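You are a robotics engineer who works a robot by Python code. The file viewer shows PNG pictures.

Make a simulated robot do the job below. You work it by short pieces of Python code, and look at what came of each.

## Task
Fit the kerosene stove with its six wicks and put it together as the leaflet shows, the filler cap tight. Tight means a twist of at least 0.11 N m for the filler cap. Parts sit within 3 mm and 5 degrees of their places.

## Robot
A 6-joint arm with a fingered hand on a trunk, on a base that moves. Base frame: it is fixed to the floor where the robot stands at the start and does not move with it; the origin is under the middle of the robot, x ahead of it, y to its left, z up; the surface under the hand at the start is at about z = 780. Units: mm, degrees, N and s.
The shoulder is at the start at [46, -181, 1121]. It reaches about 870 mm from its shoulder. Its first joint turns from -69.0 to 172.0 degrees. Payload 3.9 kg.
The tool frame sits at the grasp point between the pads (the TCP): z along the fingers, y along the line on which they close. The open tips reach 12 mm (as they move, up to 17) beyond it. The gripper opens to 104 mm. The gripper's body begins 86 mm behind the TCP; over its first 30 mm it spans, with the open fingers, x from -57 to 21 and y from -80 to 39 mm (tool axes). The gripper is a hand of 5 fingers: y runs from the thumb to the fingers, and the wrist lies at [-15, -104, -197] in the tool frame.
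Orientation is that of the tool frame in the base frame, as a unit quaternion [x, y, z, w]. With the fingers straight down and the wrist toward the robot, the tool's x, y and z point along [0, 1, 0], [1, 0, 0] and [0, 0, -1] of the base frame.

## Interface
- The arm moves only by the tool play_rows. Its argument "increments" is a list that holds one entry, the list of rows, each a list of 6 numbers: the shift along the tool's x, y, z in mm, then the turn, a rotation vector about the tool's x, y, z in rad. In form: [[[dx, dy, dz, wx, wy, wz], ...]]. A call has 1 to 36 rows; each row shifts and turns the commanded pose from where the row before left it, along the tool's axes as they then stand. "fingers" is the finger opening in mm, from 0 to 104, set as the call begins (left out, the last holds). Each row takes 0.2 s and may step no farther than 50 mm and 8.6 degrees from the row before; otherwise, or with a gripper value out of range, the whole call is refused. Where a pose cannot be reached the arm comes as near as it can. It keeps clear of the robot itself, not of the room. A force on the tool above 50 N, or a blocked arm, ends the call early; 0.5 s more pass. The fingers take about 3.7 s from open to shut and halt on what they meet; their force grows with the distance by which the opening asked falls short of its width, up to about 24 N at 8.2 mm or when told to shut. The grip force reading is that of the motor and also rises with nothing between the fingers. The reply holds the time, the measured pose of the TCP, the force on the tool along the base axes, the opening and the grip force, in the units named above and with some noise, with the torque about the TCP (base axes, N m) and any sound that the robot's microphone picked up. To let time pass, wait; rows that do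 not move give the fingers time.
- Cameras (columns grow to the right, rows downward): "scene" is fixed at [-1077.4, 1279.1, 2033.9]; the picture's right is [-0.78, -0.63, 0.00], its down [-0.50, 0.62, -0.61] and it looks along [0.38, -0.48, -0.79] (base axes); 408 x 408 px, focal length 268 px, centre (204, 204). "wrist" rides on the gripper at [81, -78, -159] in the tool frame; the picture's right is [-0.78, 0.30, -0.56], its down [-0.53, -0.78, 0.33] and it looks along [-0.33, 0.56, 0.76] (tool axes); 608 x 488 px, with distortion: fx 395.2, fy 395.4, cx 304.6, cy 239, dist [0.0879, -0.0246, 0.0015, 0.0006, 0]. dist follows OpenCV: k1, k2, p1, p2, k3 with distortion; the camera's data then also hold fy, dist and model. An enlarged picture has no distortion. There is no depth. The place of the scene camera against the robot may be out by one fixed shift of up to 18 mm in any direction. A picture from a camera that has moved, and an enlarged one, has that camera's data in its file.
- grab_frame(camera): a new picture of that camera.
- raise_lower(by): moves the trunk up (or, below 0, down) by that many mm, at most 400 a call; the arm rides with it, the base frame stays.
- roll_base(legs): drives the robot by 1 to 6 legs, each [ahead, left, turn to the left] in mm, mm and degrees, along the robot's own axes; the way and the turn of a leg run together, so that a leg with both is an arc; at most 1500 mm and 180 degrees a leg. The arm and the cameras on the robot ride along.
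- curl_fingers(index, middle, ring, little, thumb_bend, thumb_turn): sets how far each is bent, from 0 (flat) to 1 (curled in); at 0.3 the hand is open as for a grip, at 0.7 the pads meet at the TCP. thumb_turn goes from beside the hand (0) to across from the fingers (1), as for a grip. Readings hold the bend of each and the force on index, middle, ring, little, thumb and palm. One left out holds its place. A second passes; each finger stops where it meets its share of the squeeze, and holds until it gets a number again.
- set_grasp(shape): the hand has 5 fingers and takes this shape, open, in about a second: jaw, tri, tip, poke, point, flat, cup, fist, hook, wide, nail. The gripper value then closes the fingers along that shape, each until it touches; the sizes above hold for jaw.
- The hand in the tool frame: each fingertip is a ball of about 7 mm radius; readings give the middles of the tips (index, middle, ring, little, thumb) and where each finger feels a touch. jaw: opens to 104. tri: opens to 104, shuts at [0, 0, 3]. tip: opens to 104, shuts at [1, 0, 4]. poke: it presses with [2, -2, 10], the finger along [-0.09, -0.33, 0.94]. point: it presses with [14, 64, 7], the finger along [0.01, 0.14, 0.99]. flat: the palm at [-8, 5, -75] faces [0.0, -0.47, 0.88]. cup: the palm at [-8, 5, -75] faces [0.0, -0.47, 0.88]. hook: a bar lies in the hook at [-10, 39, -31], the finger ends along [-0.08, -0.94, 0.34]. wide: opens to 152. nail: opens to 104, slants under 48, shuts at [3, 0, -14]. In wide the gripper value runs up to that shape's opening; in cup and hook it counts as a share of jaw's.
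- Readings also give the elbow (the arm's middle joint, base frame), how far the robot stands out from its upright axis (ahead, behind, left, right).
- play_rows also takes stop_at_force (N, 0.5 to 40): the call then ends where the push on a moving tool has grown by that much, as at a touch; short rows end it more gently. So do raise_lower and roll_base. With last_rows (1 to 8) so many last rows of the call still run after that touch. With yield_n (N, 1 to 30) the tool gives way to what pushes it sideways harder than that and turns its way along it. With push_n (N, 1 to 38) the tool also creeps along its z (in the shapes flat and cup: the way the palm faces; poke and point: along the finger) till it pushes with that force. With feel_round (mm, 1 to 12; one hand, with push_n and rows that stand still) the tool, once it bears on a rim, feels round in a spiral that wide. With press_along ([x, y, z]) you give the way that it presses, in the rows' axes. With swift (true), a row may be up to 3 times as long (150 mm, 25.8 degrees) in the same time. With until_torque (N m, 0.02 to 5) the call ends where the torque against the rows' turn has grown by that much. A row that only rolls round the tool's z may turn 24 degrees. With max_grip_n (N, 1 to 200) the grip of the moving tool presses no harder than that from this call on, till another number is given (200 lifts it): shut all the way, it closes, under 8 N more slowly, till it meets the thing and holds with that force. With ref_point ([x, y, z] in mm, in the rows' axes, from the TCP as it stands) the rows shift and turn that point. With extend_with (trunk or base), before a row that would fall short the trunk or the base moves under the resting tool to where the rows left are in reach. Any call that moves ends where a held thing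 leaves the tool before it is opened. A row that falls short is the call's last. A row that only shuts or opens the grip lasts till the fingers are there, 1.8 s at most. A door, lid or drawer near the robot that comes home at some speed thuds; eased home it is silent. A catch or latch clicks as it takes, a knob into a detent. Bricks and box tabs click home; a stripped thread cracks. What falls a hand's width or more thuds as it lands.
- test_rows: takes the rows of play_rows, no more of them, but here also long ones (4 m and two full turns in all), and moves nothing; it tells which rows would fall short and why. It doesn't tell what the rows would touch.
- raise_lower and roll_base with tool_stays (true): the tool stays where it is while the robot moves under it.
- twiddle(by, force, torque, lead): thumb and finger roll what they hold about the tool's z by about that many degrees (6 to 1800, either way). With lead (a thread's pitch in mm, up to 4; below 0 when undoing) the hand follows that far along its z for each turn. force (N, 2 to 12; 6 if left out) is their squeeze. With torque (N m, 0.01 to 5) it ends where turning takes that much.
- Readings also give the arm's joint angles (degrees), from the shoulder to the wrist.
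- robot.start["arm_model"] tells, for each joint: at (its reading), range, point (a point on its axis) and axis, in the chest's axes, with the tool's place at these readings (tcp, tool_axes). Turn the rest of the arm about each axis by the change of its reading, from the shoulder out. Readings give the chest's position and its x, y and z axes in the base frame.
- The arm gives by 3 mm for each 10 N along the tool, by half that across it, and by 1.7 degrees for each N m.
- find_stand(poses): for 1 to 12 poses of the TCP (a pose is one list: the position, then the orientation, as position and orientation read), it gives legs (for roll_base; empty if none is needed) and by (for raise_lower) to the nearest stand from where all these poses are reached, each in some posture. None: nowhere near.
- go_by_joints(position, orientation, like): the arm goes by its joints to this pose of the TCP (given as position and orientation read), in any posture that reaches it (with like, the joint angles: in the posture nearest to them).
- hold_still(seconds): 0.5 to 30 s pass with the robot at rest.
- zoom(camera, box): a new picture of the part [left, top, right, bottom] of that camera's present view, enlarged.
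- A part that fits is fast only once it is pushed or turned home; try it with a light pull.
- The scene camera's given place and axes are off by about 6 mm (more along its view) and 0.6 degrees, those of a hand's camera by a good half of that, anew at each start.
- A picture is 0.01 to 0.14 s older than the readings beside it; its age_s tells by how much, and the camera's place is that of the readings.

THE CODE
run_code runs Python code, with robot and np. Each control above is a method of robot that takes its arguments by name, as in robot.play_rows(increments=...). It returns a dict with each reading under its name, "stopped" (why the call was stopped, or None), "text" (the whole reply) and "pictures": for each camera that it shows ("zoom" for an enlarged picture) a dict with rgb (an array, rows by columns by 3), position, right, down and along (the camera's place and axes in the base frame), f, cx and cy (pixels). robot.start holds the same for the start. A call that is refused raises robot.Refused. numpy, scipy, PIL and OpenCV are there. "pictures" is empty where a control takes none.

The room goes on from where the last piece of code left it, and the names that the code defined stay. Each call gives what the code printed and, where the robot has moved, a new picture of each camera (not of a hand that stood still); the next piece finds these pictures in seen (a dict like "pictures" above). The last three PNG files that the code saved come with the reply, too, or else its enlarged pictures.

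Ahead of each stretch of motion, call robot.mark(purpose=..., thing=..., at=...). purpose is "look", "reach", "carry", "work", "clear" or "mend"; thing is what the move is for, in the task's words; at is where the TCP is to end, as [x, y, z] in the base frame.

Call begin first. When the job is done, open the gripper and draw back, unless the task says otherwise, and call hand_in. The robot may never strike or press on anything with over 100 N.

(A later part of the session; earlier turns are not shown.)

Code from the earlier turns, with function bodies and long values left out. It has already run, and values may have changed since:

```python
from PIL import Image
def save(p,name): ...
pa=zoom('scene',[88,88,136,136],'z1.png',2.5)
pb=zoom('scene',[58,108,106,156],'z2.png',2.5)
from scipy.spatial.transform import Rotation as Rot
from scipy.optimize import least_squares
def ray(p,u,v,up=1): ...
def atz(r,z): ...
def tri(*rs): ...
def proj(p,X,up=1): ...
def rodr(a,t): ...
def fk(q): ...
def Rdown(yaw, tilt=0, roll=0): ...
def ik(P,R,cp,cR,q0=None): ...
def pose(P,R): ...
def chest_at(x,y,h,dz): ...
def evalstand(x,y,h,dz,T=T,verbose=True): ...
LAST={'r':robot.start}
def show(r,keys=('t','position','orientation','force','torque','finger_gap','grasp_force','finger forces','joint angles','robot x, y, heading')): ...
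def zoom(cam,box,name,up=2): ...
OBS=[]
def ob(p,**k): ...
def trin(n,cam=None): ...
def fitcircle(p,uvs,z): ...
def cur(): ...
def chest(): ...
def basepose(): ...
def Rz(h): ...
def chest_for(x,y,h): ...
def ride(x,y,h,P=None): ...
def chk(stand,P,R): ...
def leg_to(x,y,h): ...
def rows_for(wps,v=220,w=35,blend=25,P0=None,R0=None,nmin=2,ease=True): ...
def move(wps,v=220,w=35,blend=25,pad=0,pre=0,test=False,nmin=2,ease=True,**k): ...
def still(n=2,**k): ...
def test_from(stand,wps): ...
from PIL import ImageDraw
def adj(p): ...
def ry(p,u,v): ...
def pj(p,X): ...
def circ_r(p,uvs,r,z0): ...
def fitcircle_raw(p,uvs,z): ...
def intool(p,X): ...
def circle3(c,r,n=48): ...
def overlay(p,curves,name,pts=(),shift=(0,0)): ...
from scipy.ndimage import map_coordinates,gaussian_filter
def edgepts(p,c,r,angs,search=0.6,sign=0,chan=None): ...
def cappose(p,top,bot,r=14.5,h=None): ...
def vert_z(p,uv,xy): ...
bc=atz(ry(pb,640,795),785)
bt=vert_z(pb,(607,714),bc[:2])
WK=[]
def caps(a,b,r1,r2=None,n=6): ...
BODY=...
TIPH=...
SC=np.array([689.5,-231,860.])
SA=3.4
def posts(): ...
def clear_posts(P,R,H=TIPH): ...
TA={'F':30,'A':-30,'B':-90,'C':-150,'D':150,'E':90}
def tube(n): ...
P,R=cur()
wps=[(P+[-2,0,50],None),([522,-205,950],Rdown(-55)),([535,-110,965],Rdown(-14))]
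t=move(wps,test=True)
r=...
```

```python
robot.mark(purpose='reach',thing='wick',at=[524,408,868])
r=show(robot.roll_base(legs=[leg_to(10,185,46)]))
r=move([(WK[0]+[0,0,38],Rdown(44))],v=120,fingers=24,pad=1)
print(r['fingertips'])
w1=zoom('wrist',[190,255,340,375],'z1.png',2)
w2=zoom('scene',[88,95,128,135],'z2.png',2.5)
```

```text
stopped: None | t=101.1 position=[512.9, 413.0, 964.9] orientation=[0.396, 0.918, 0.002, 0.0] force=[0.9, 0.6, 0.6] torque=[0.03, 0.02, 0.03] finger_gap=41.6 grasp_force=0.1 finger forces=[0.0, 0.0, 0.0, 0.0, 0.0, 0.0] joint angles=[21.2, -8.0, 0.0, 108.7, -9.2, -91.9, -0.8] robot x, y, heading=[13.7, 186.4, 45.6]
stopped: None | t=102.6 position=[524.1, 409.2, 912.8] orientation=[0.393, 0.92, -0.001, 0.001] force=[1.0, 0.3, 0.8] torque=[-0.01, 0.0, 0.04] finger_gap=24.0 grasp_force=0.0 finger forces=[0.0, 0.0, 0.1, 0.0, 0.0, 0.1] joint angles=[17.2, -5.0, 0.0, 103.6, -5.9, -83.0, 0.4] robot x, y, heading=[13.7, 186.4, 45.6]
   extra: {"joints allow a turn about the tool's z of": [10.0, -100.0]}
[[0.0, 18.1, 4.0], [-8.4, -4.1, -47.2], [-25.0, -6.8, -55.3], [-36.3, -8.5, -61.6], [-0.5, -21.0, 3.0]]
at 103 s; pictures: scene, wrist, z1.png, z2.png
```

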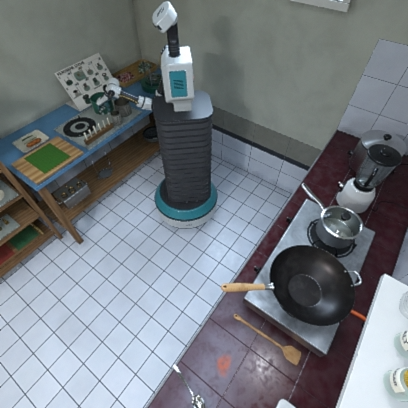

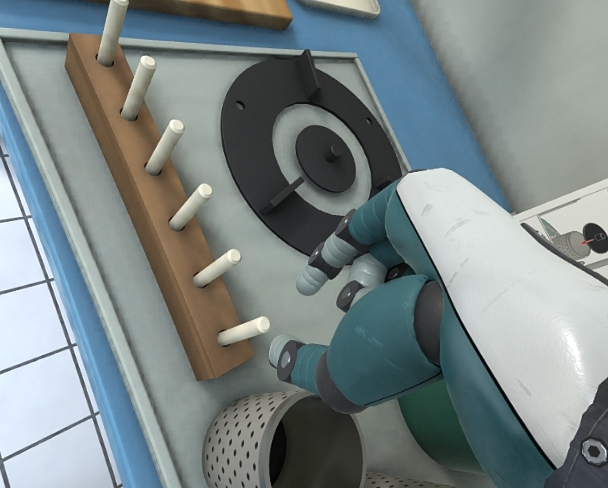

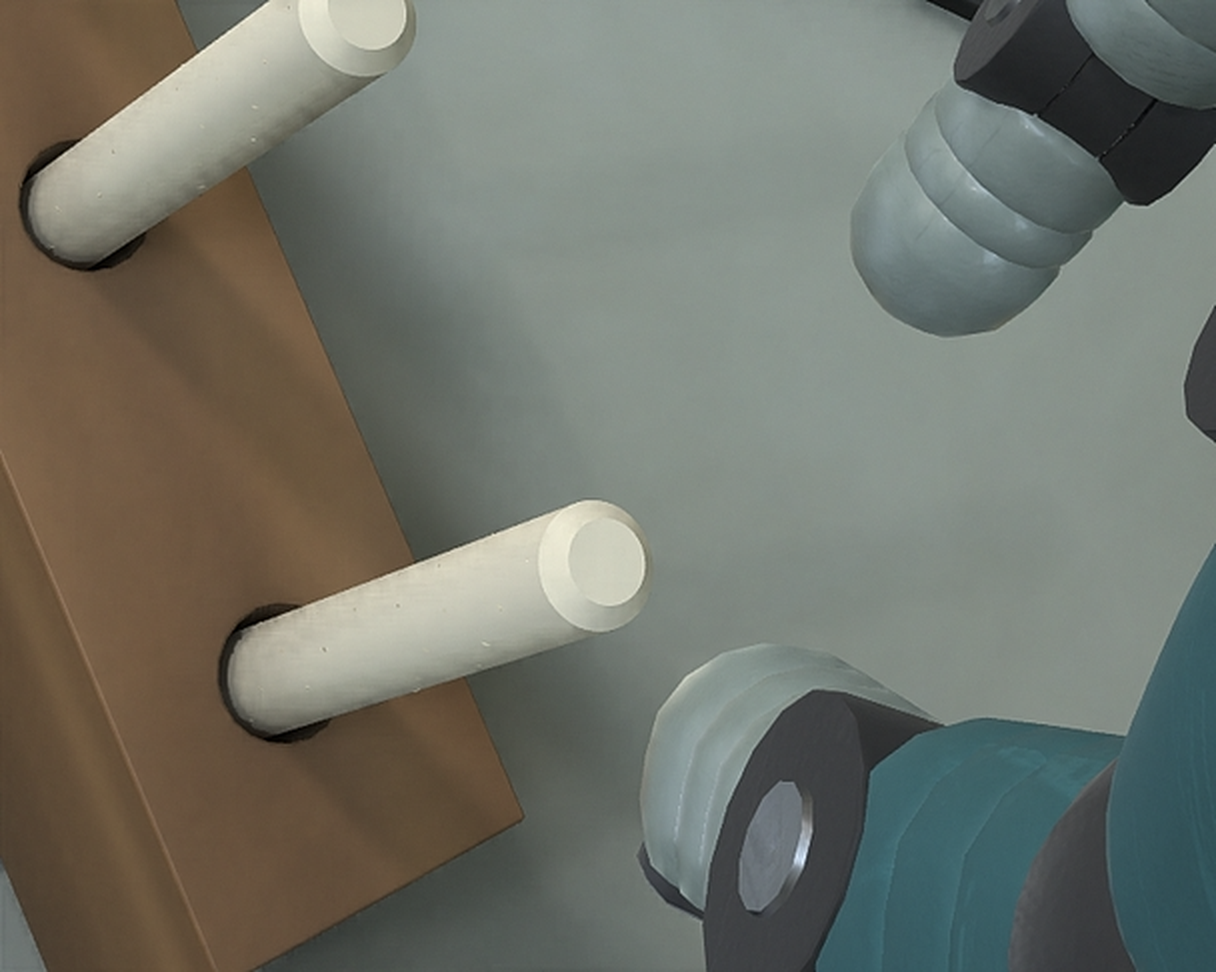

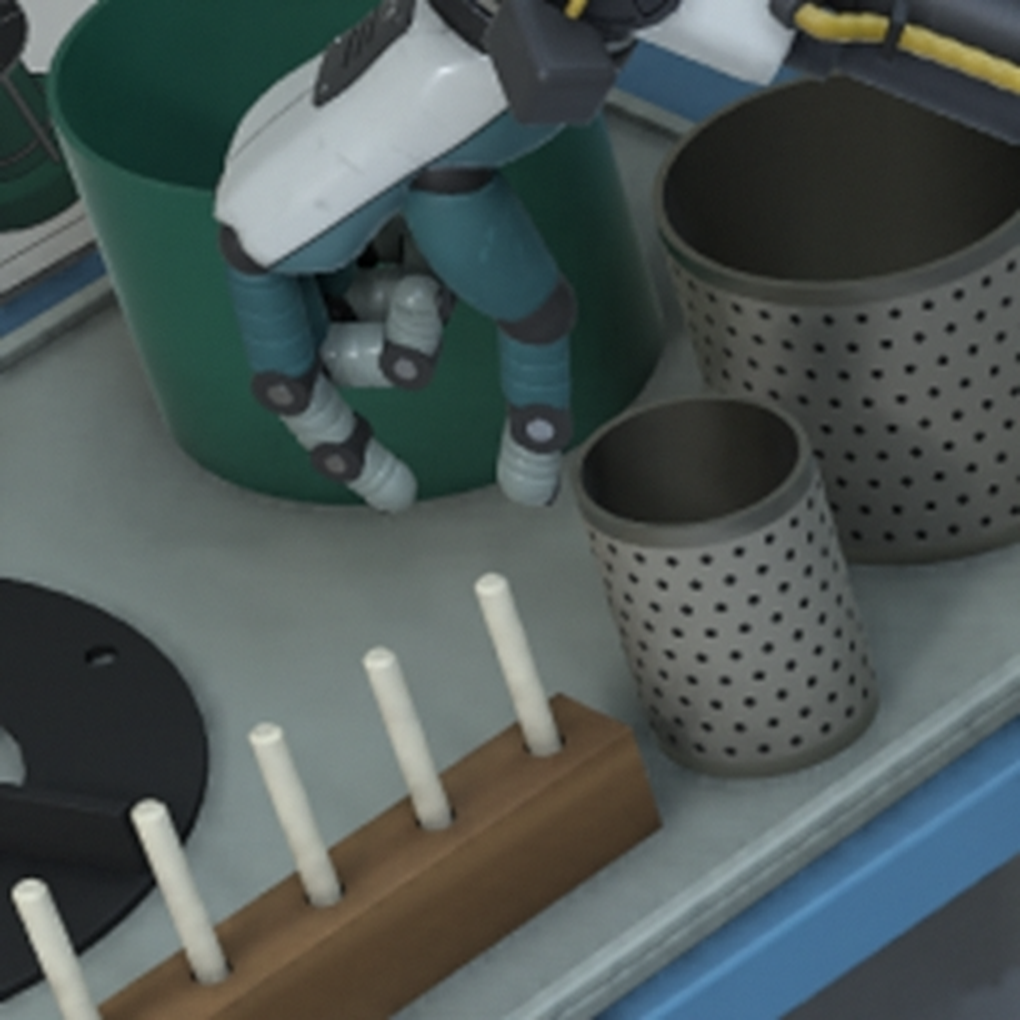

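```python
w3=zoom('wrist',[100,45,475,345],'z1.png',2)
ch=[(592,500),(651,560),(598,632),(539,570)];tf=[(604,518),(645,560),(609,605),(568,563)];ho=[(280,603),(219,675),(245,727),(290,743),(237,622)]
for z in (870,873,876):print(z,fitcircle_raw(w1,tf,z),fitcircle_raw(w1,ch,z-1.5))
for z in (815,818,821):print(z,fitcircle_raw(w1,ho,z))
print(tri(ry(w1,606,561),ry(w2,490,583)))
P,R=cur();ft=P+np.array(LAST['r']['fingertips'])@R.T
w4=zoom('scene',[98,106,116,124],'z2.png',2.5)
overlay(w4,[],'z2.png',[(ft[0],7),(ft[4],8),(ft[1],7)])
overlay(w1,[],'z3.png',[(ft[0],7),(ft[4],8),(ft[1],7)])
```

```text
870 (array([525.4, 409.3]), np.float64(3.102071945123713)) (array([525.3, 409.2]), np.float64(4.636563191623616))
873 (array([523.7, 409.3]), np.float64(3.056407870697785)) (array([523.6, 409.3]), np.float64(4.56880931252049))
876 (array([521.9, 409.4]), np.float64(3.010743796283646)) (array([521.9, 409.4]), np.float64(4.5010554334450195))
815 (array([524.8, 409.6]), np.float64(5.78730980697288))
818 (array([523.4, 409.7]), np.float64(5.720222830858406))
821 (array([522. , 409.7]), np.float64(5.653135854629042))
(array([523.1, 409.5, 874.2]), [0.21778588054460696, 0.21778588054469525])
at 103 s; pictures: z1.png, z2.png, z3.png
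```

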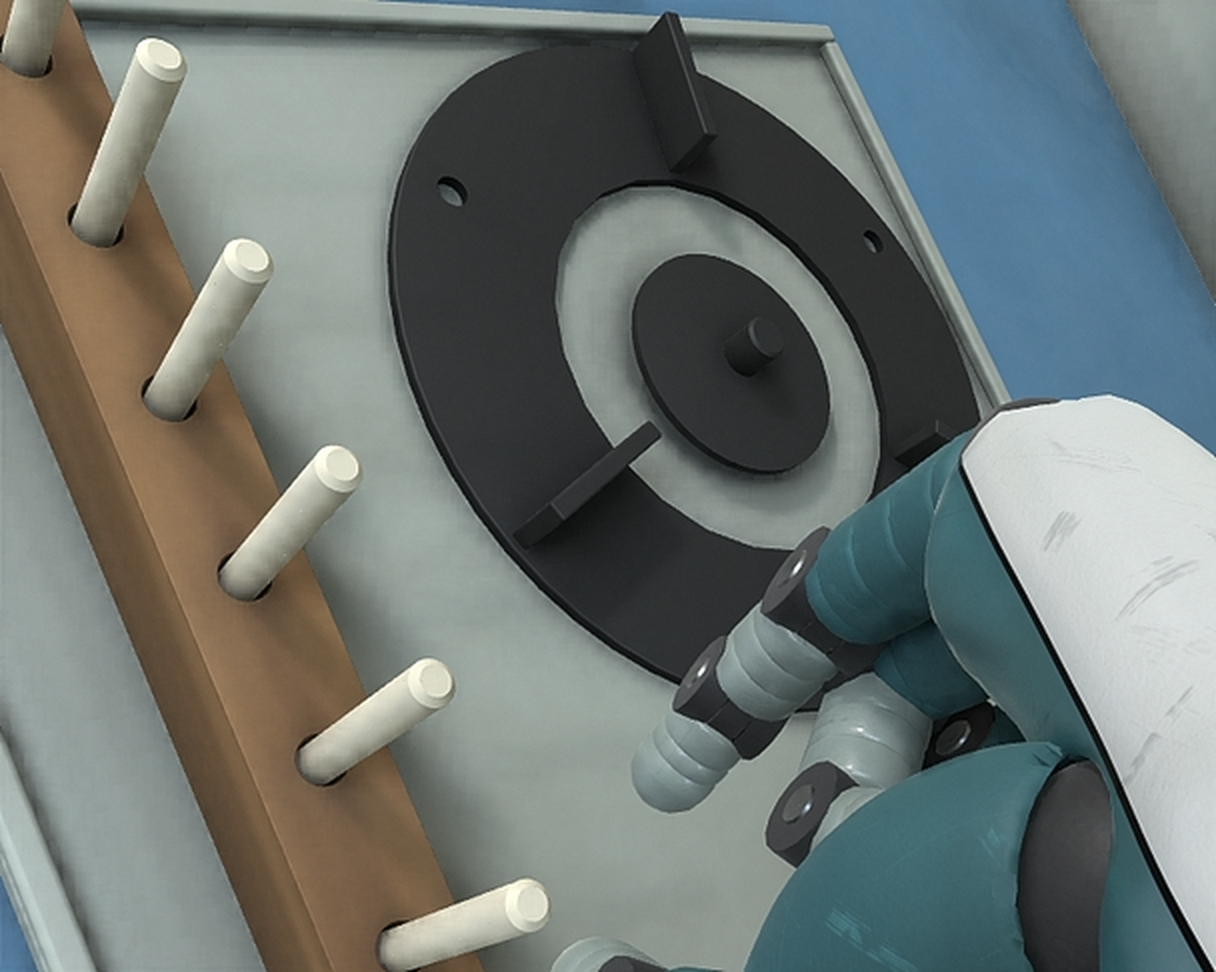

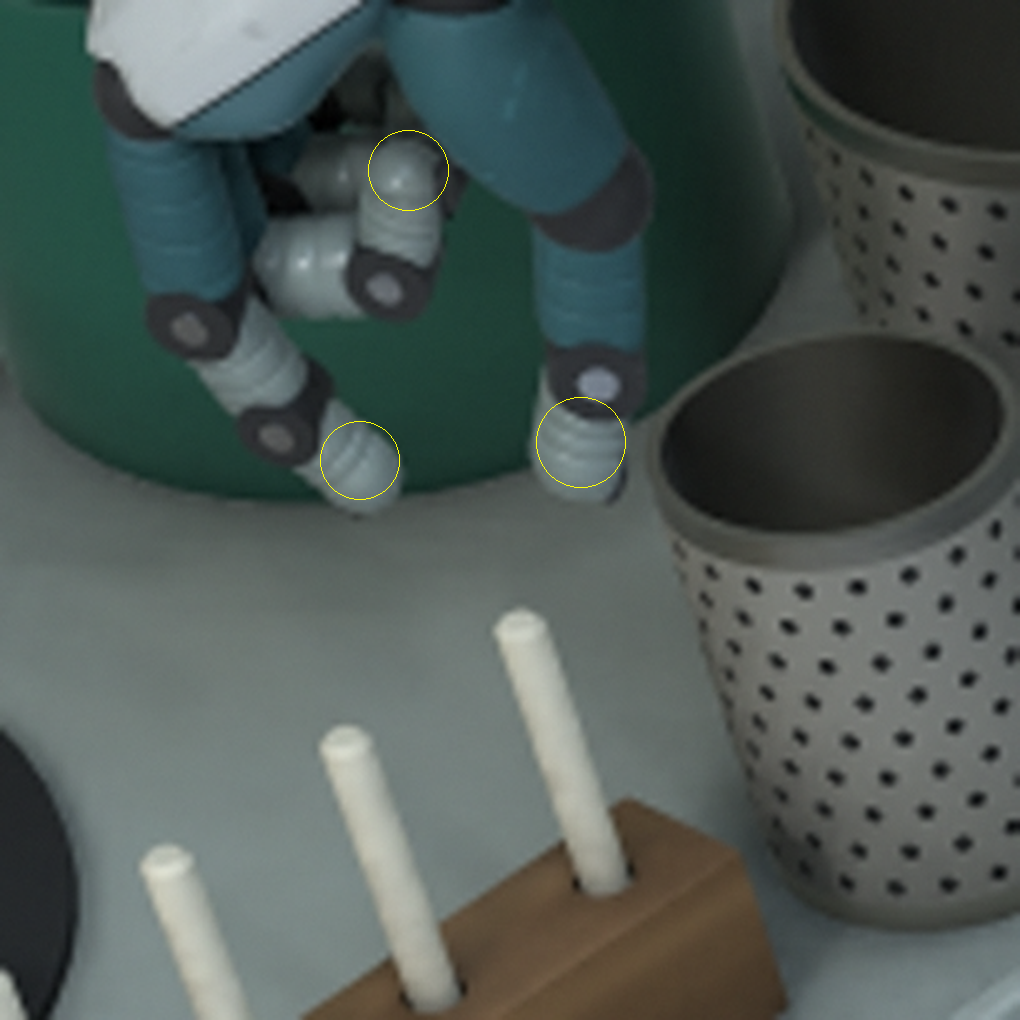

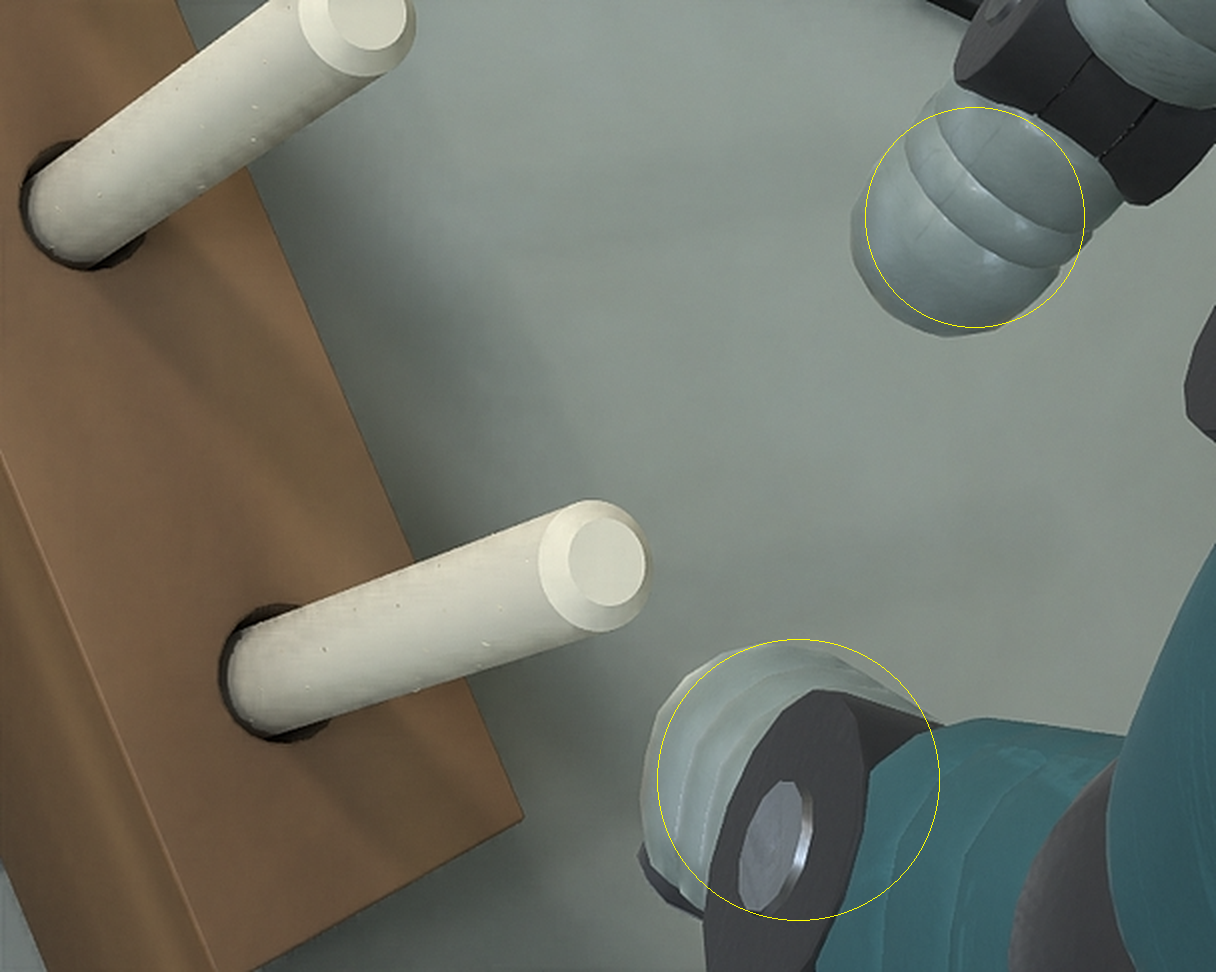

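```python
X=np.array([atz(ry(w3,*u),875) for u in [(530,903),(435,681),(342,464),(252,255),(164,54)]]);print(X,np.linalg.norm(np.diff(X,axis=0),axis=1))
ob(w3,h3=(452,191),h1=(872,241),knob=(765,337))
GW=np.array([0.8,-1.0,-4.5])
Wt=atz(ry(w1,606,561),875);R=Rdown(44)
r=move([(Wt-R@GW+[0,0,15],R),(Wt-R@GW,None)],v=70,blend=5,pad=1)
WB=[240,260,360,356]
w5=zoom('wrist',WB,'z1.png',2)
print(pj(w5,w5['tcp']+w5['R']@GW))
```

```text
[[522.1 409.7 875. ]
 [519.3 451.5 875. ]
 [516.3 494.  875. ]
 [513.3 536.4 875. ]
 [510.  578.6 875. ]] [41.9 42.5 42.5 42.3]
stopped: None | t=104.0 position=[522.5, 408.3, 868.5] orientation=[0.389, 0.921, 0.001, 0.0] force=[0.1, -0.4, -0.7] torque=[-0.01, 0.01, 0.03] finger_gap=24.0 grasp_force=0.0 finger forces=[0.0, 0.1, 0.0, 0.0, 0.0, 0.0] joint angles=[14.4, -4.4, 0.0, 98.7, -5.1, -75.4, 0.6] robot x, y, heading=[13.7, 186.4, 45.6]
   extra: {"joints allow a turn about the tool's z of": [10.0, -120.0]}
[[651.7 566.6]]
at 104 s; pictures: scene, wrist, z1.png
```

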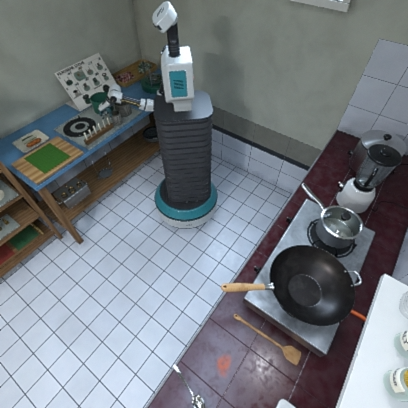

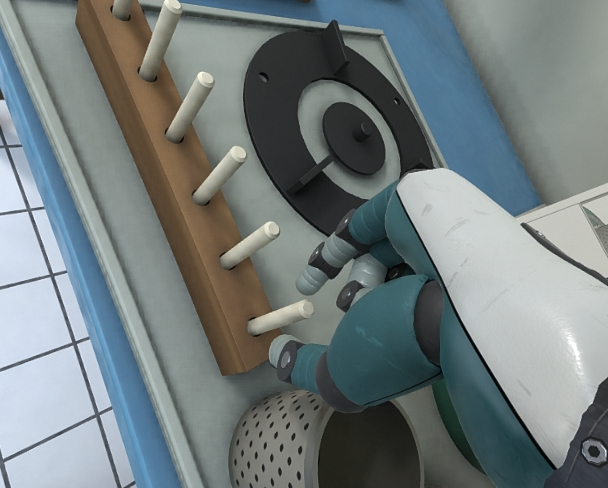

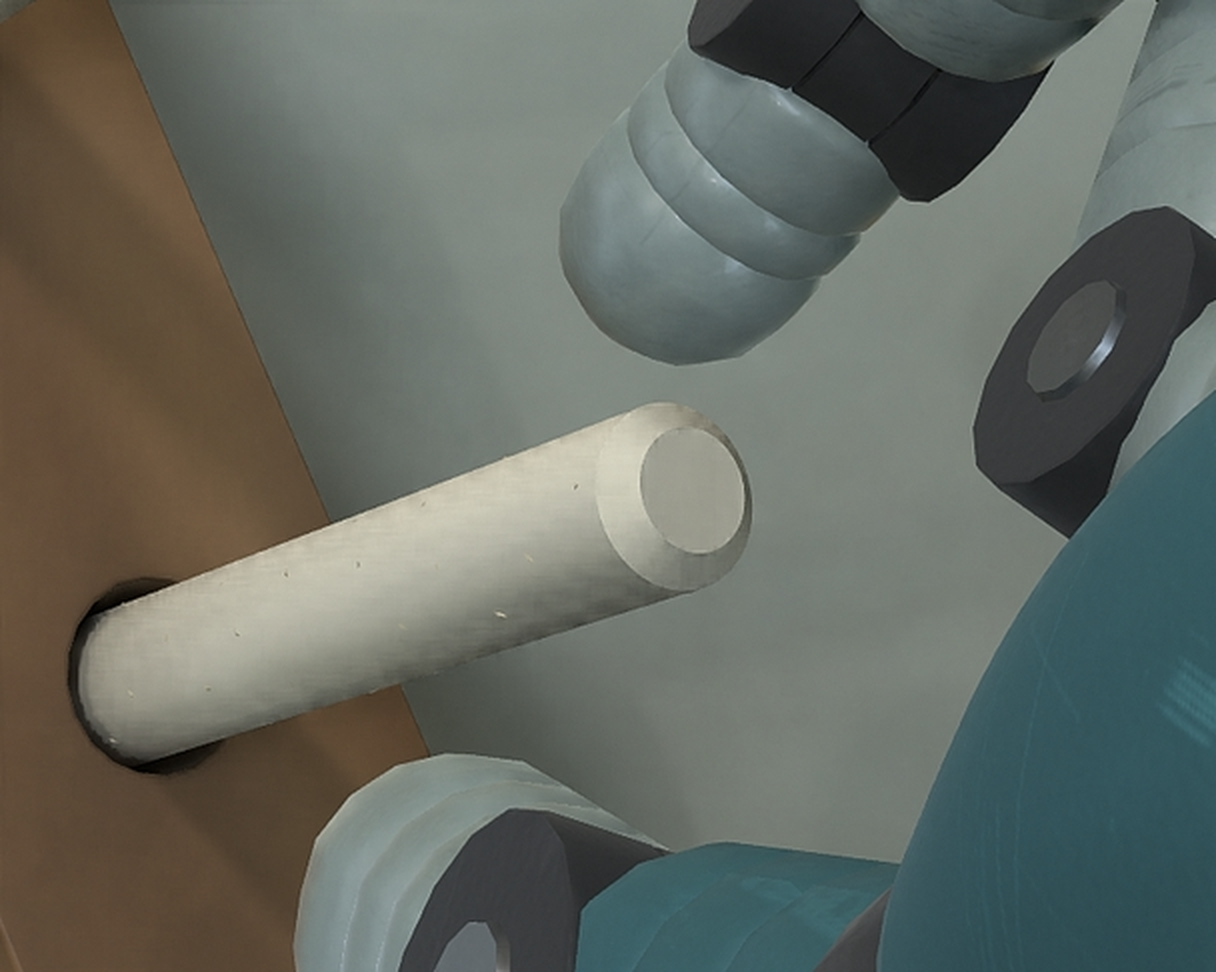

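```python
c=circ_r(w5,[(667,402),(752,503),(680,591),(596,490)],4.52,873);ct=intool(w5,c);print(c,ct)
c2=circ_r(w5,[(687,427),(745,495),(698,553),(640,485)],3.02,873);print(intool(w5,c2),tri(ry(w5,692.5,490),ry(w1,606,561)))
d=(ct+intool(w5,c2))/2-GW;d[2]=0;print(d)
P,R=cur()
r=move([(P+R@d,None)],pad=4,fingers=0,max_grip_n=7)
print(r['fingertips'])
w6=zoom('wrist',WB,'z1.png',2)
```

```text
[523.9 410.9 873. ] [ 0.8  2.8 -4.5]
[ 0.6  3.  -5.6] (array([518.4, 410.3, 881.9]), [0.718124765114148, 0.7181247651141751])
[-0.1  3.9  0. ]
stopped: None | t=105.7 position=[525.9, 411.9, 870.1] orientation=[0.389, 0.921, 0.0, 0.0] force=[0.6, -0.4, 0.1] torque=[0.0, 0.01, -0.01] finger_gap=6.6 grasp_force=7.2 finger forces=[6.1, 0.1, 0.1, 0.1, 6.3, 0.0] joint angles=[15.1, -4.3, 0.0, 97.8, -5.0, -75.1, 0.7] robot x, y, heading=[13.7, 186.4, 45.6]
   extra: {'mean force': [0.13, -0.06, -0.04], 'touch': [[1.9, 5.8, 3.0], None, None, None, [-0.3, -3.5, 3.2]], "joints allow a turn about the tool's z of": [10.0, -140.0]}
[[0.4, 9.8, 4.0], [-7.6, -3.1, -53.4], [-25.9, -7.1, -61.2], [-36.1, -7.7, -67.1], [0.4, -8.5, 2.4]]
at 106 s; pictures: scene, wrist, z1.png
```

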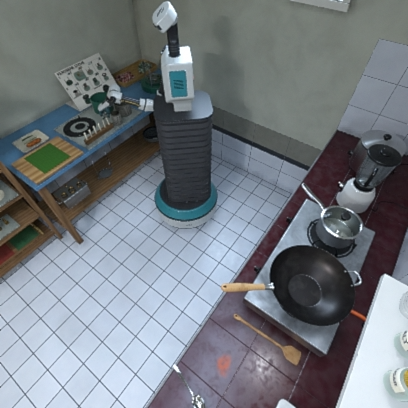

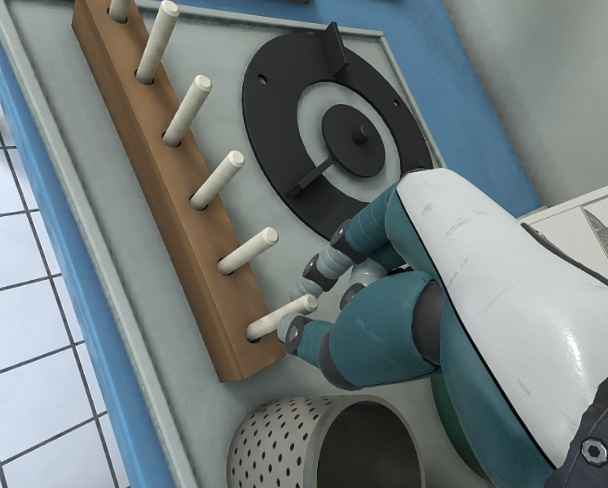

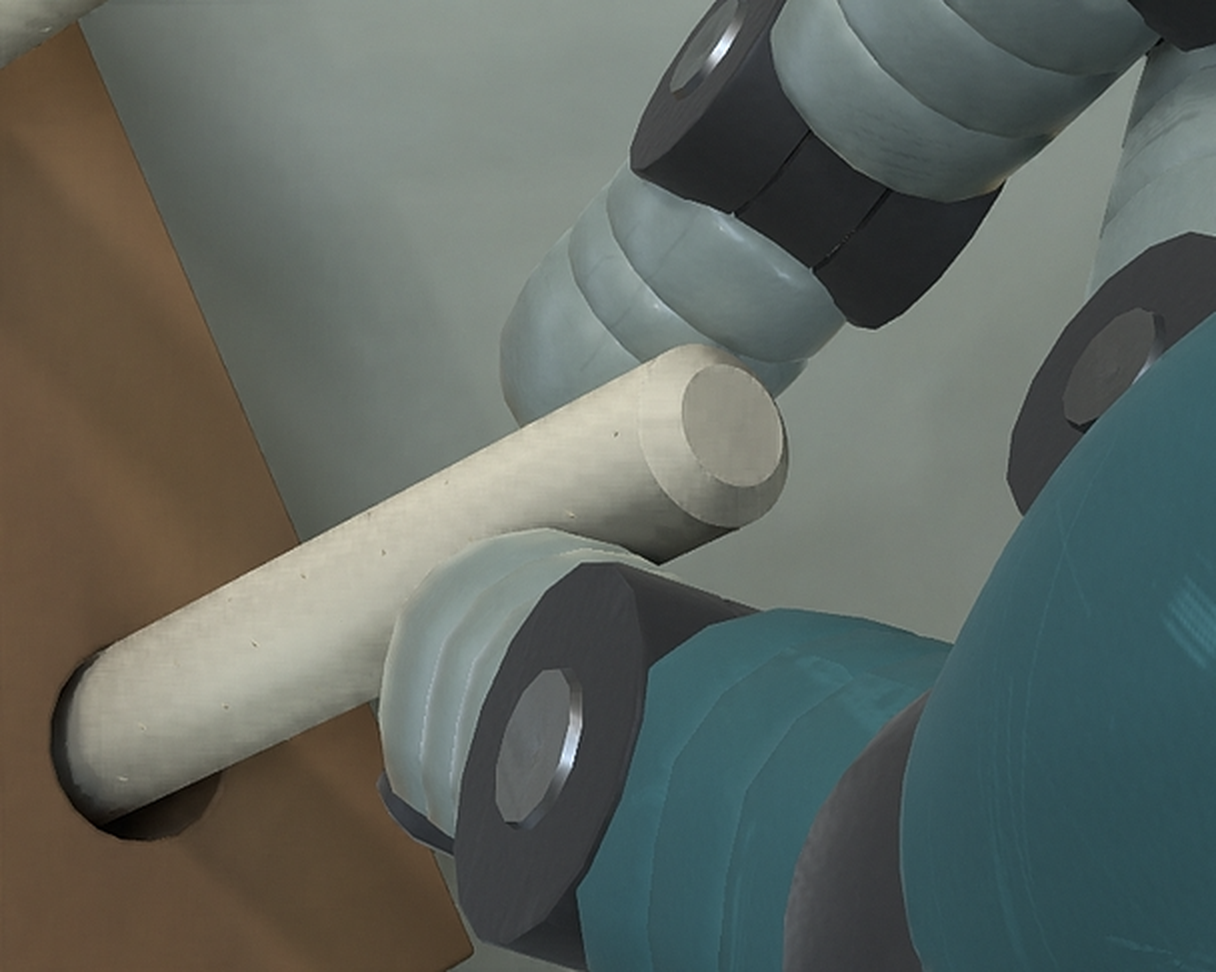

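```python
RW=4.5
def wickfit(p,topface,sides,chamf=(),prior=None,verbose=True):
    P,R=p['tcp'],p['R']
    def rt(uv):o,d=ry(p,*uv);return R.T@(o-P),R.T@d
    rs=[rt(u) for u in sides];rf=[(rt(u),3.0,0) for u in topface]+[(rt(u),RW,1.5) for u in chamf]
    def f(x):
        T=x[:3];a=np.array([x[3],x[4],1]);a/=np.linalg.norm(a);e=[]
        for o,d in rs:
            n=np.cross(d,a);e.append(abs((T-o)@n)/np.linalg.norm(n)-RW)
        for (o,d),r,h in rf:
            C=T+a*h;X=o+d*((C-o)@a)/(d@a);e.append(np.linalg.norm(X-C)-r)
        if prior is not None:e.append((T[2]-prior)*0.05)
        return np.array(e)
    s=least_squares(f,[0.8,3,-5,0,0]);x=s.x;a=np.array([x[3],x[4],1]);a/=np.linalg.norm(a)
    if verbose:print('top',x[:3],'tilt',np.degrees(x[3:5]),'at50',x[:3]+a*55,'rms',round(float(np.sqrt((s.fun**2).mean())),3))
    return x[:3],a
wickfit(w5,[(687,427),(745,495),(698,553),(640,485)],[(630,410),(330,522),(150,593),(690,591),(400,686),(165,758)],[(667,402),(752,503),(680,591),(596,490)])
T6,a6=wickfit(w6,[(720,363),(783,435),(745,487),(682,412)],[(660,355),(521,428),(300,543),(120,641),(740,526),(370,702),(220,772),(140,810)],[(697,344),(788,450),(728,528),(639,420)])
H=fitcircle_raw(w6,[(50,740),(62,695),(70,797),(135,840),(200,820),(224,778)],818.5);print(H,intool(w6,np.r_[H[0],818.5]))
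H=fitcircle_raw(w5,[(68,675),(90,610),(145,578),(100,750),(155,773),(205,758)],818.5);print(H,intool(w5,np.r_[H[0],818.5]))
w7=zoom('scene',[98,108,116,126],'z1.png',2.5)
```

```text
top [ 1.9  1.8 -8. ] tilt [ 0.9 -0.6] at50 [ 2.7  1.2 47. ] rms 0.046
top [ 1.3  3.  -7. ] tilt [ 1.  -6.9] at50 [ 2.2 -3.6 47.6] rms 0.045
(array([523.9, 409.8]), np.float64(5.67271568252701)) [-0.1 -2.9 51.6]
(array([524.5, 411.1]), np.float64(5.605724972225048)) [ 0.6  3.3 50. ]
at 106 s; pictures: z1.png
```

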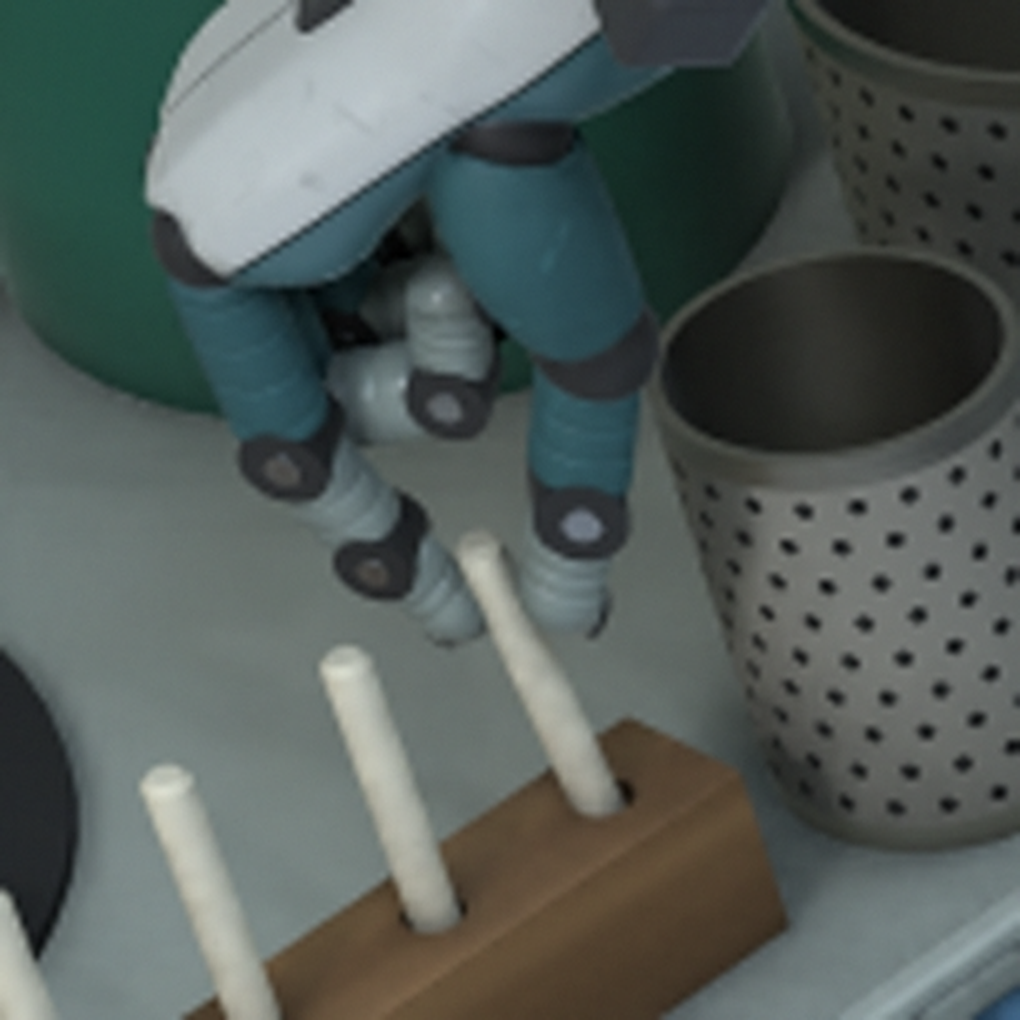

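```python
def upright(R,a):
    aw=R@a;v=np.cross(aw,[0,0,-1.]);s=np.linalg.norm(v)
    return Rot.from_rotvec(v/s*np.arcsin(s)).as_matrix()@R
P,R=cur();Rn=upright(R,a6)
hole=P+R@[1.8,-4.4,47.6];Tw=P+R@T6
Pn=np.r_[hole[:2],Tw[2]]-Rn@T6
for n in TA:
    for roll in (0,-8,-14):print(n,'roll',roll,np.array([clear_posts(tube(n)+[0,0,13],Rdown(y,-6,roll)).min() for y in range(-40,31,10)]))
robot.mark(purpose='carry',thing='wick',at=[649,-210,875])
r=move([(Pn+[0,0,6],Rn),(Pn+[0,0,40],None)],v=45,w=14,blend=3)
w8=zoom('wrist',[205,265,355,385],'z1.png',2)
w9=zoom('scene',[96,104,116,124],'z2.png',2.5)
```

```text
F roll 0 [ 4.   8.7 18.  20.8 24.5 24.6 22.1 19.7]
F roll -8 [ 8.6  5.   7.5 15.2 23.9 23.7 24.8 23.6]
F roll -14 [15.   6.4  2.6  5.4 13.6 19.4 24.2 26.3]
A roll 0 [28.2 29.2 27.1 23.3 17.7 14.4  6.6  3.8]
A roll -8 [19.9 19.  19.5 18.6 13.8 17.  19.2 10. ]
A roll -14 [11.7 12.4 14.9 14.3  6.3 11.3 20.6 17.6]
B roll 0 [  3.    0.8  -3.6  -9.8 -17.2 -16.1 -11.7 -12.1]
B roll -8 [15.6 13.8 10.5  4.8 -2.2 -8.4 -9.7 -8.1]
B roll -14 [23.4 16.5  6.6  9.1  9.6  2.2 -3.5 -5.7]
C roll 0 [14.5  8.2  3.7  3.4  3.   0.7 -3.8 -9.9]
C roll -8 [18.8 15.9 15.3 16.8 15.6 13.7 10.3  4.6]
C roll -14 [19.1 21.7 21.9 23.7 25.1 24.  20.8 15.9]
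D roll 0 [12.3 20.2 26.2 32.4 35.9 37.8 37.4 32.7]
D roll -8 [-3.2  4.5 12.2 17.6 21.9 24.8 24.4 22.6]
D roll -14 [-14.2  -7.6   1.3   6.6  11.6  14.9  15.   13.9]
E roll 0 [-10.  -10.   -3.4   5.   12.6  20.4  26.4  32.6]
E roll -8 [-10.1 -10.2 -12.6  -8.1  -3.    4.7  12.3  17.7]
E roll -14 [ -7.4 -10.5 -11.6 -14.2 -14.1  -7.3   1.5   6.8]
stopped: None | t=107.9 position=[522.1, 407.9, 909.9] orientation=[0.387, 0.92, 0.052, 0.029] force=[-0.3, -0.4, 0.5] torque=[-0.02, -0.05, -0.01] finger_gap=6.6 grasp_force=7.1 finger forces=[6.1, 0.0, 0.1, 0.0, 6.1, 0.0] joint angles=[12.2, -5.9, 0.0, 107.1, -6.9, -74.8, -0.9] robot x, y, heading=[13.7, 186.4, 45.6]
   extra: {'touch': [[0.8, 5.4, 3.2], None, None, None, [0.1, -3.2, 3.0]], "joints allow a turn about the tool's z of": [10.0, -100.0]}
at 108 s; pictures: scene, wrist, z1.png, z2.png
```

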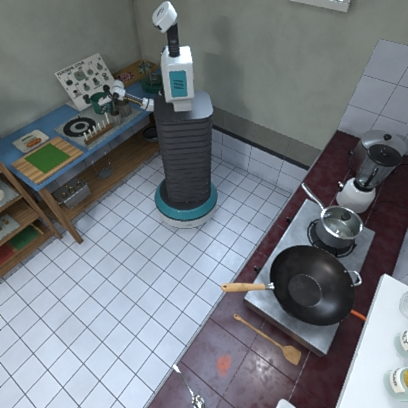

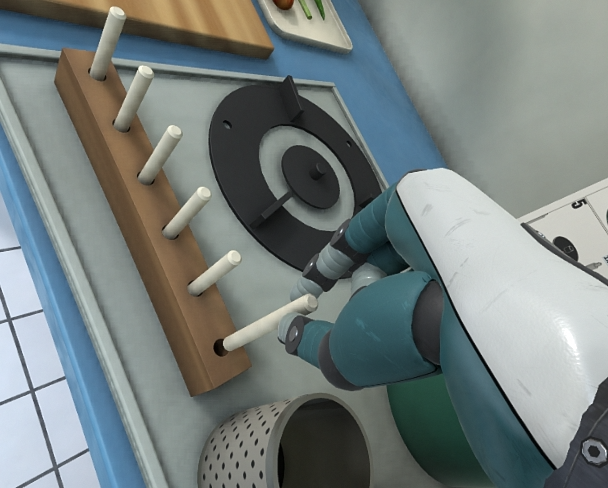

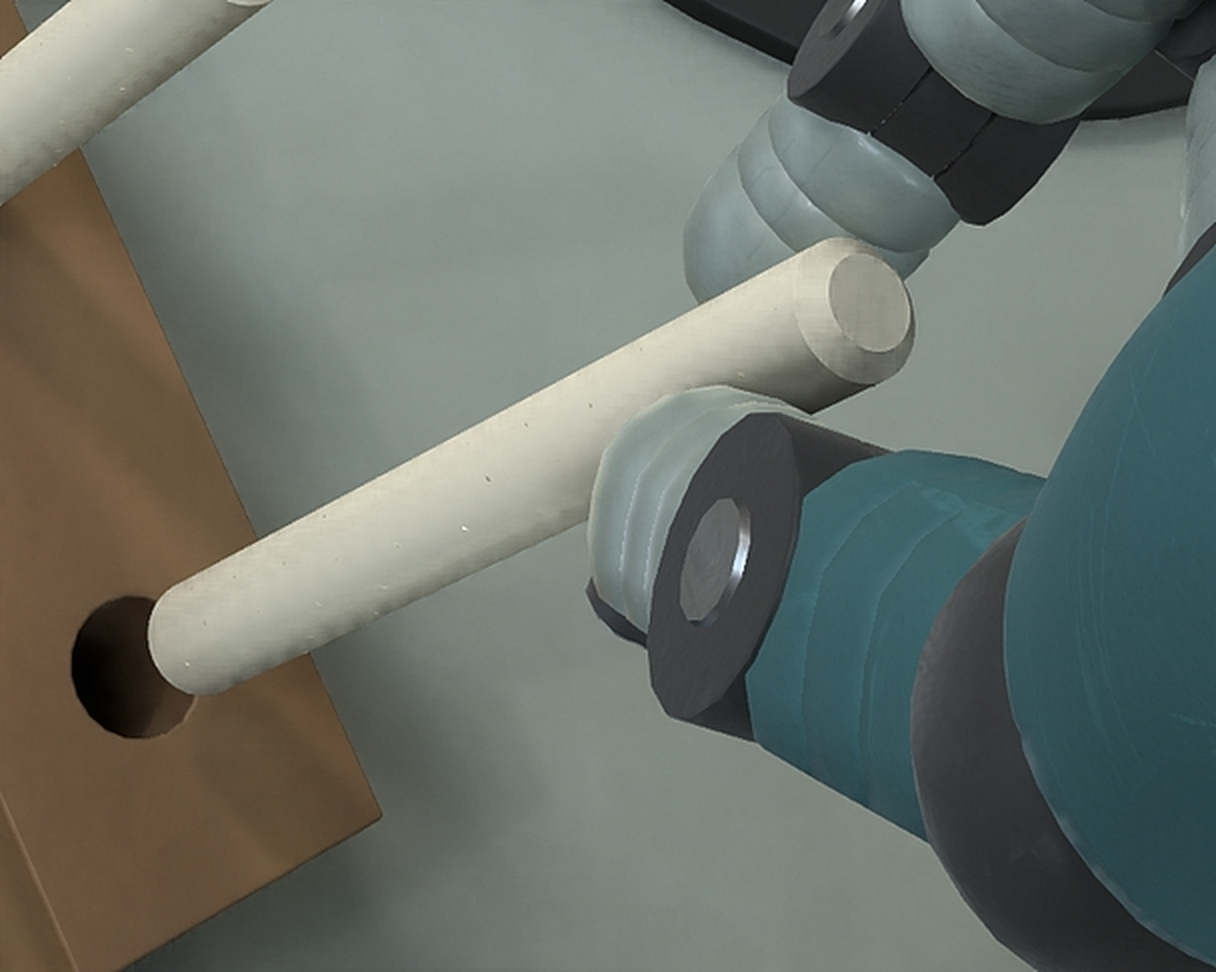

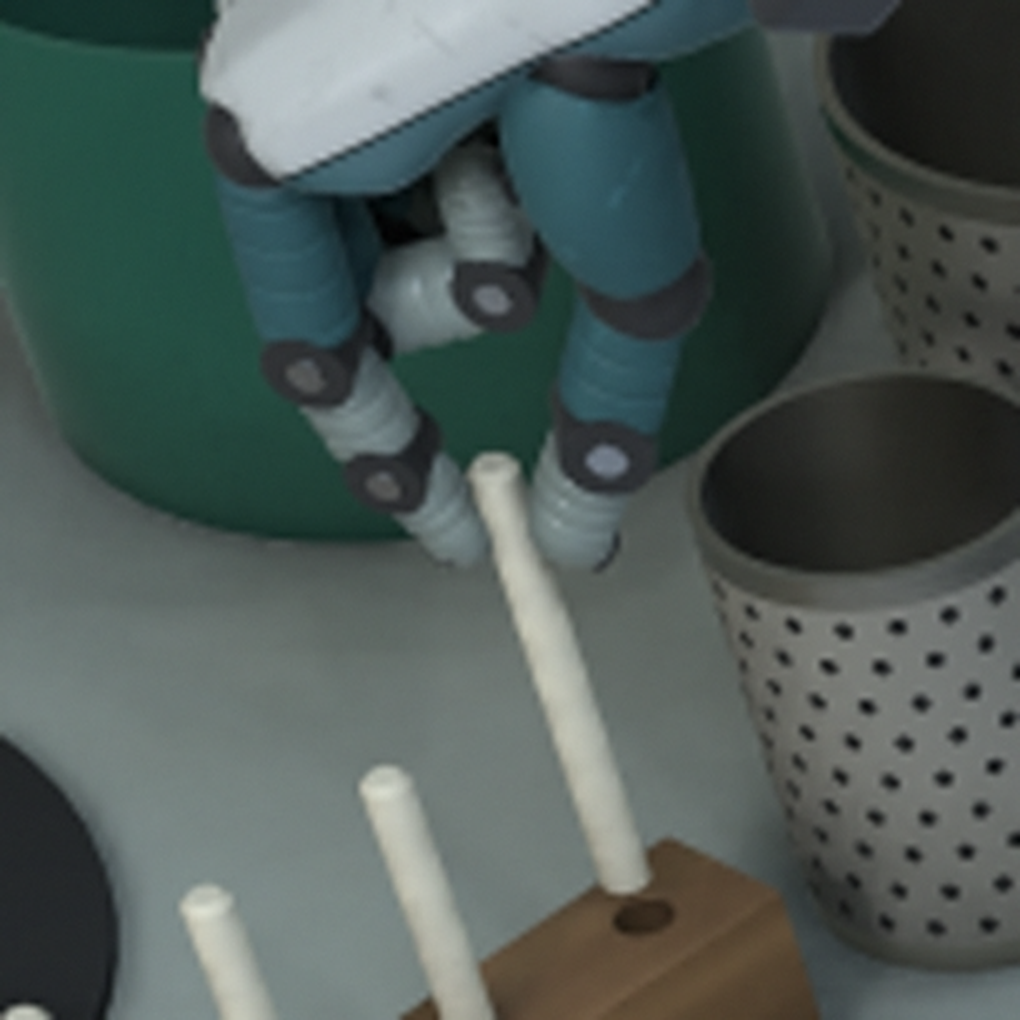

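```python
def frame(a):
    u=np.cross([0,1.,0],a);u/=np.linalg.norm(u);return u,np.cross(a,u)
def findedge(g,uv,n,half,sign):
    s=np.linspace(-half,half,int(half*16)+1);Q=uv[None]+s[:,None]*n[None]
    if Q.min()<1 or Q[:,0].max()>g.shape[1]-1 or Q[:,1].max()>g.shape[0]-1:return None
    v=map_coordinates(g,[Q[:,1]-.5,Q[:,0]-.5],order=3,prefilter=False);d=np.gradient(v)*8
    d=np.abs(d) if sign==0 else d*sign;i=int(np.argmax(d))
    if i<2 or i>len(s)-3 or d[i]<1.5:return None
    return Q[i]
def autowick(p,T,a,L=85.,fixL=True,name=None,verbose=True,halves=(9,4,2.5),lmax=None):
    P,R=p['tcp'],p['R'];g=gaussian_filter(p['rgb'].astype(float)@[.6,.3,.1],0.7);up=p['up']
    cam=R.T@(adj(p)['position']-P)
    def px(X):return pj(p,P+R@X)[0]/up
    def rt(uv):o,d=ry(p,uv[0]*up,uv[1]*up);return R.T@(o-P),R.T@d
    for half in halves:
        n=np.cross(a,cam-T);n/=np.linalg.norm(n);m=np.cross(n,a)
        if px(T+n)[1]>px(T)[1]:n=-n
        S=[];C=[];pts=[]
        for sg,l0 in ((1,15),(-1,36)):
            for l in np.arange(l0,(L-4) if lmax is None else lmax,2.):
                X=T+a*l+sg*RW*n;u=px(X);t=px(X+a)-u;t/=np.linalg.norm(t);nn=np.array([-t[1],t[0]]);nn*=np.sign(nn@(px(X+sg*n)-u))
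                e=findedge(g,u,nn,half,-1)
                if e is not None:S.append(rt(e));pts.append(e)
        for h,r,angs,sign in [(0,3.,range(0,360,20),0),(1.5,RW,range(95,266,15),-1)]+([(L-1.5,RW,range(-60,61,12),-1)] if lmax is None else []):
            for an in np.radians(list(angs)):
                dv=np.cos(an)*m+np.sin(an)*n;X=T+a*h+r*dv;u=px(X);nn=px(X+dv)-u;nn/=np.linalg.norm(nn)
                e=findedge(g,u,nn,min(half,4) if h==0 else half,sign)
                if e is not None:C.append((rt(e),r,h>10,h));pts.append(e)
        def f(x):
            T=x[:3];a=np.array([x[3],x[4],1]);a/=np.linalg.norm(a);e=[]
            for o,d in S:
                n=np.cross(d,a);e.append(abs((T-o)@n)/np.linalg.norm(n)-RW)
            for (o,d),r,bot,h in C:
                Cc=T+a*((x[5]-1.5) if bot else h);X=o+d*((Cc-o)@a)/(d@a);e.append(np.linalg.norm(X-Cc)-r)
            return np.array(e)
        if fixL:
            s=least_squares(lambda x:f(np.r_[x,L]),np.r_[T,a[:2]/a[2]],loss='cauchy',f_scale=0.03*half);x=np.r_[s.x,L]
        else:
            s=least_squares(f,np.r_[T,a[:2]/a[2],L],loss='cauchy',f_scale=0.03*half);x=s.x
        T=x[:3];a=np.array([x[3],x[4],1]);a/=np.linalg.norm(a);L=x[5]
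    if verbose:print('top',T,'tilt',np.degrees(x[3:5]),'L',round(L,1),'tip',T+a*L,'worldtilt',np.degrees((R@a)[:2]),'med',round(float(np.median(np.abs(s.fun))),3),len(pts))
    if name:
        im=Image.fromarray(p['rgb']);im=im.resize((int(im.width*up),int(im.height*up)),Image.LANCZOS);d=ImageDraw.Draw(im)
        for e in pts:d.ellipse([e[0]*up-2,e[1]*up-2,e[0]*up+2,e[1]*up+2],fill=(255,0,0))
        im.save(name)
    return T,a,L
T8,a8,L8=autowick(w8,T6,a6,85,False,'z1.png')
for L in (84,85,86):autowick(w8,T8,a8,L,True)
P,R=cur()
print(pj(w9,P+R@T8),pj(w9,P+R@(T8+a8*L8)))
hl=fitcircle_raw(w8,[(70,663),(95,612),(135,595),(100,727),(140,740),(180,724)],818.5);print(hl,P+R@(T8+a8*L8))
overlay(w9,[circle3(P+R@(T8+a8*1.5),4.5),circle3(P+R@(T8+a8*(L8-1.5)),4.5),circle3(np.r_[hl[0],818.5],5.7)],'z2.png')
```

```text
top [  8.1  -3.8 -19.4] tilt [  8.7 -15.8] L 58.4 tip [ 16.5 -19.2  36.3] worldtilt [-11.3  -0.5] med 0.083 26
top [ 13.5  -9.7 -29.8] tilt [ 11.1 -18.9] L 84.0 tip [ 28.8 -35.6  48.7] worldtilt [-14.8  -0.9] med 0.052 27
top [ 13.5  -9.7 -29.8] tilt [ 11.1 -18.9] L 85.0 tip [ 28.9 -35.9  49.6] worldtilt [-14.8  -0.9] med 0.052 27
top [ 13.5  -9.7 -29.8] tilt [ 11.1 -18.9] L 86.0 tip [ 29.1 -36.2  50.6] worldtilt [-14.8  -0.9] med 0.052 27
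[[512.6 423. ]] [[647.7 725. ]]
(array([526.4, 409.5]), np.float64(5.8413258778033885)) [500.4 409.  871.3]
at 108 s; pictures: z1.png, z2.png
```

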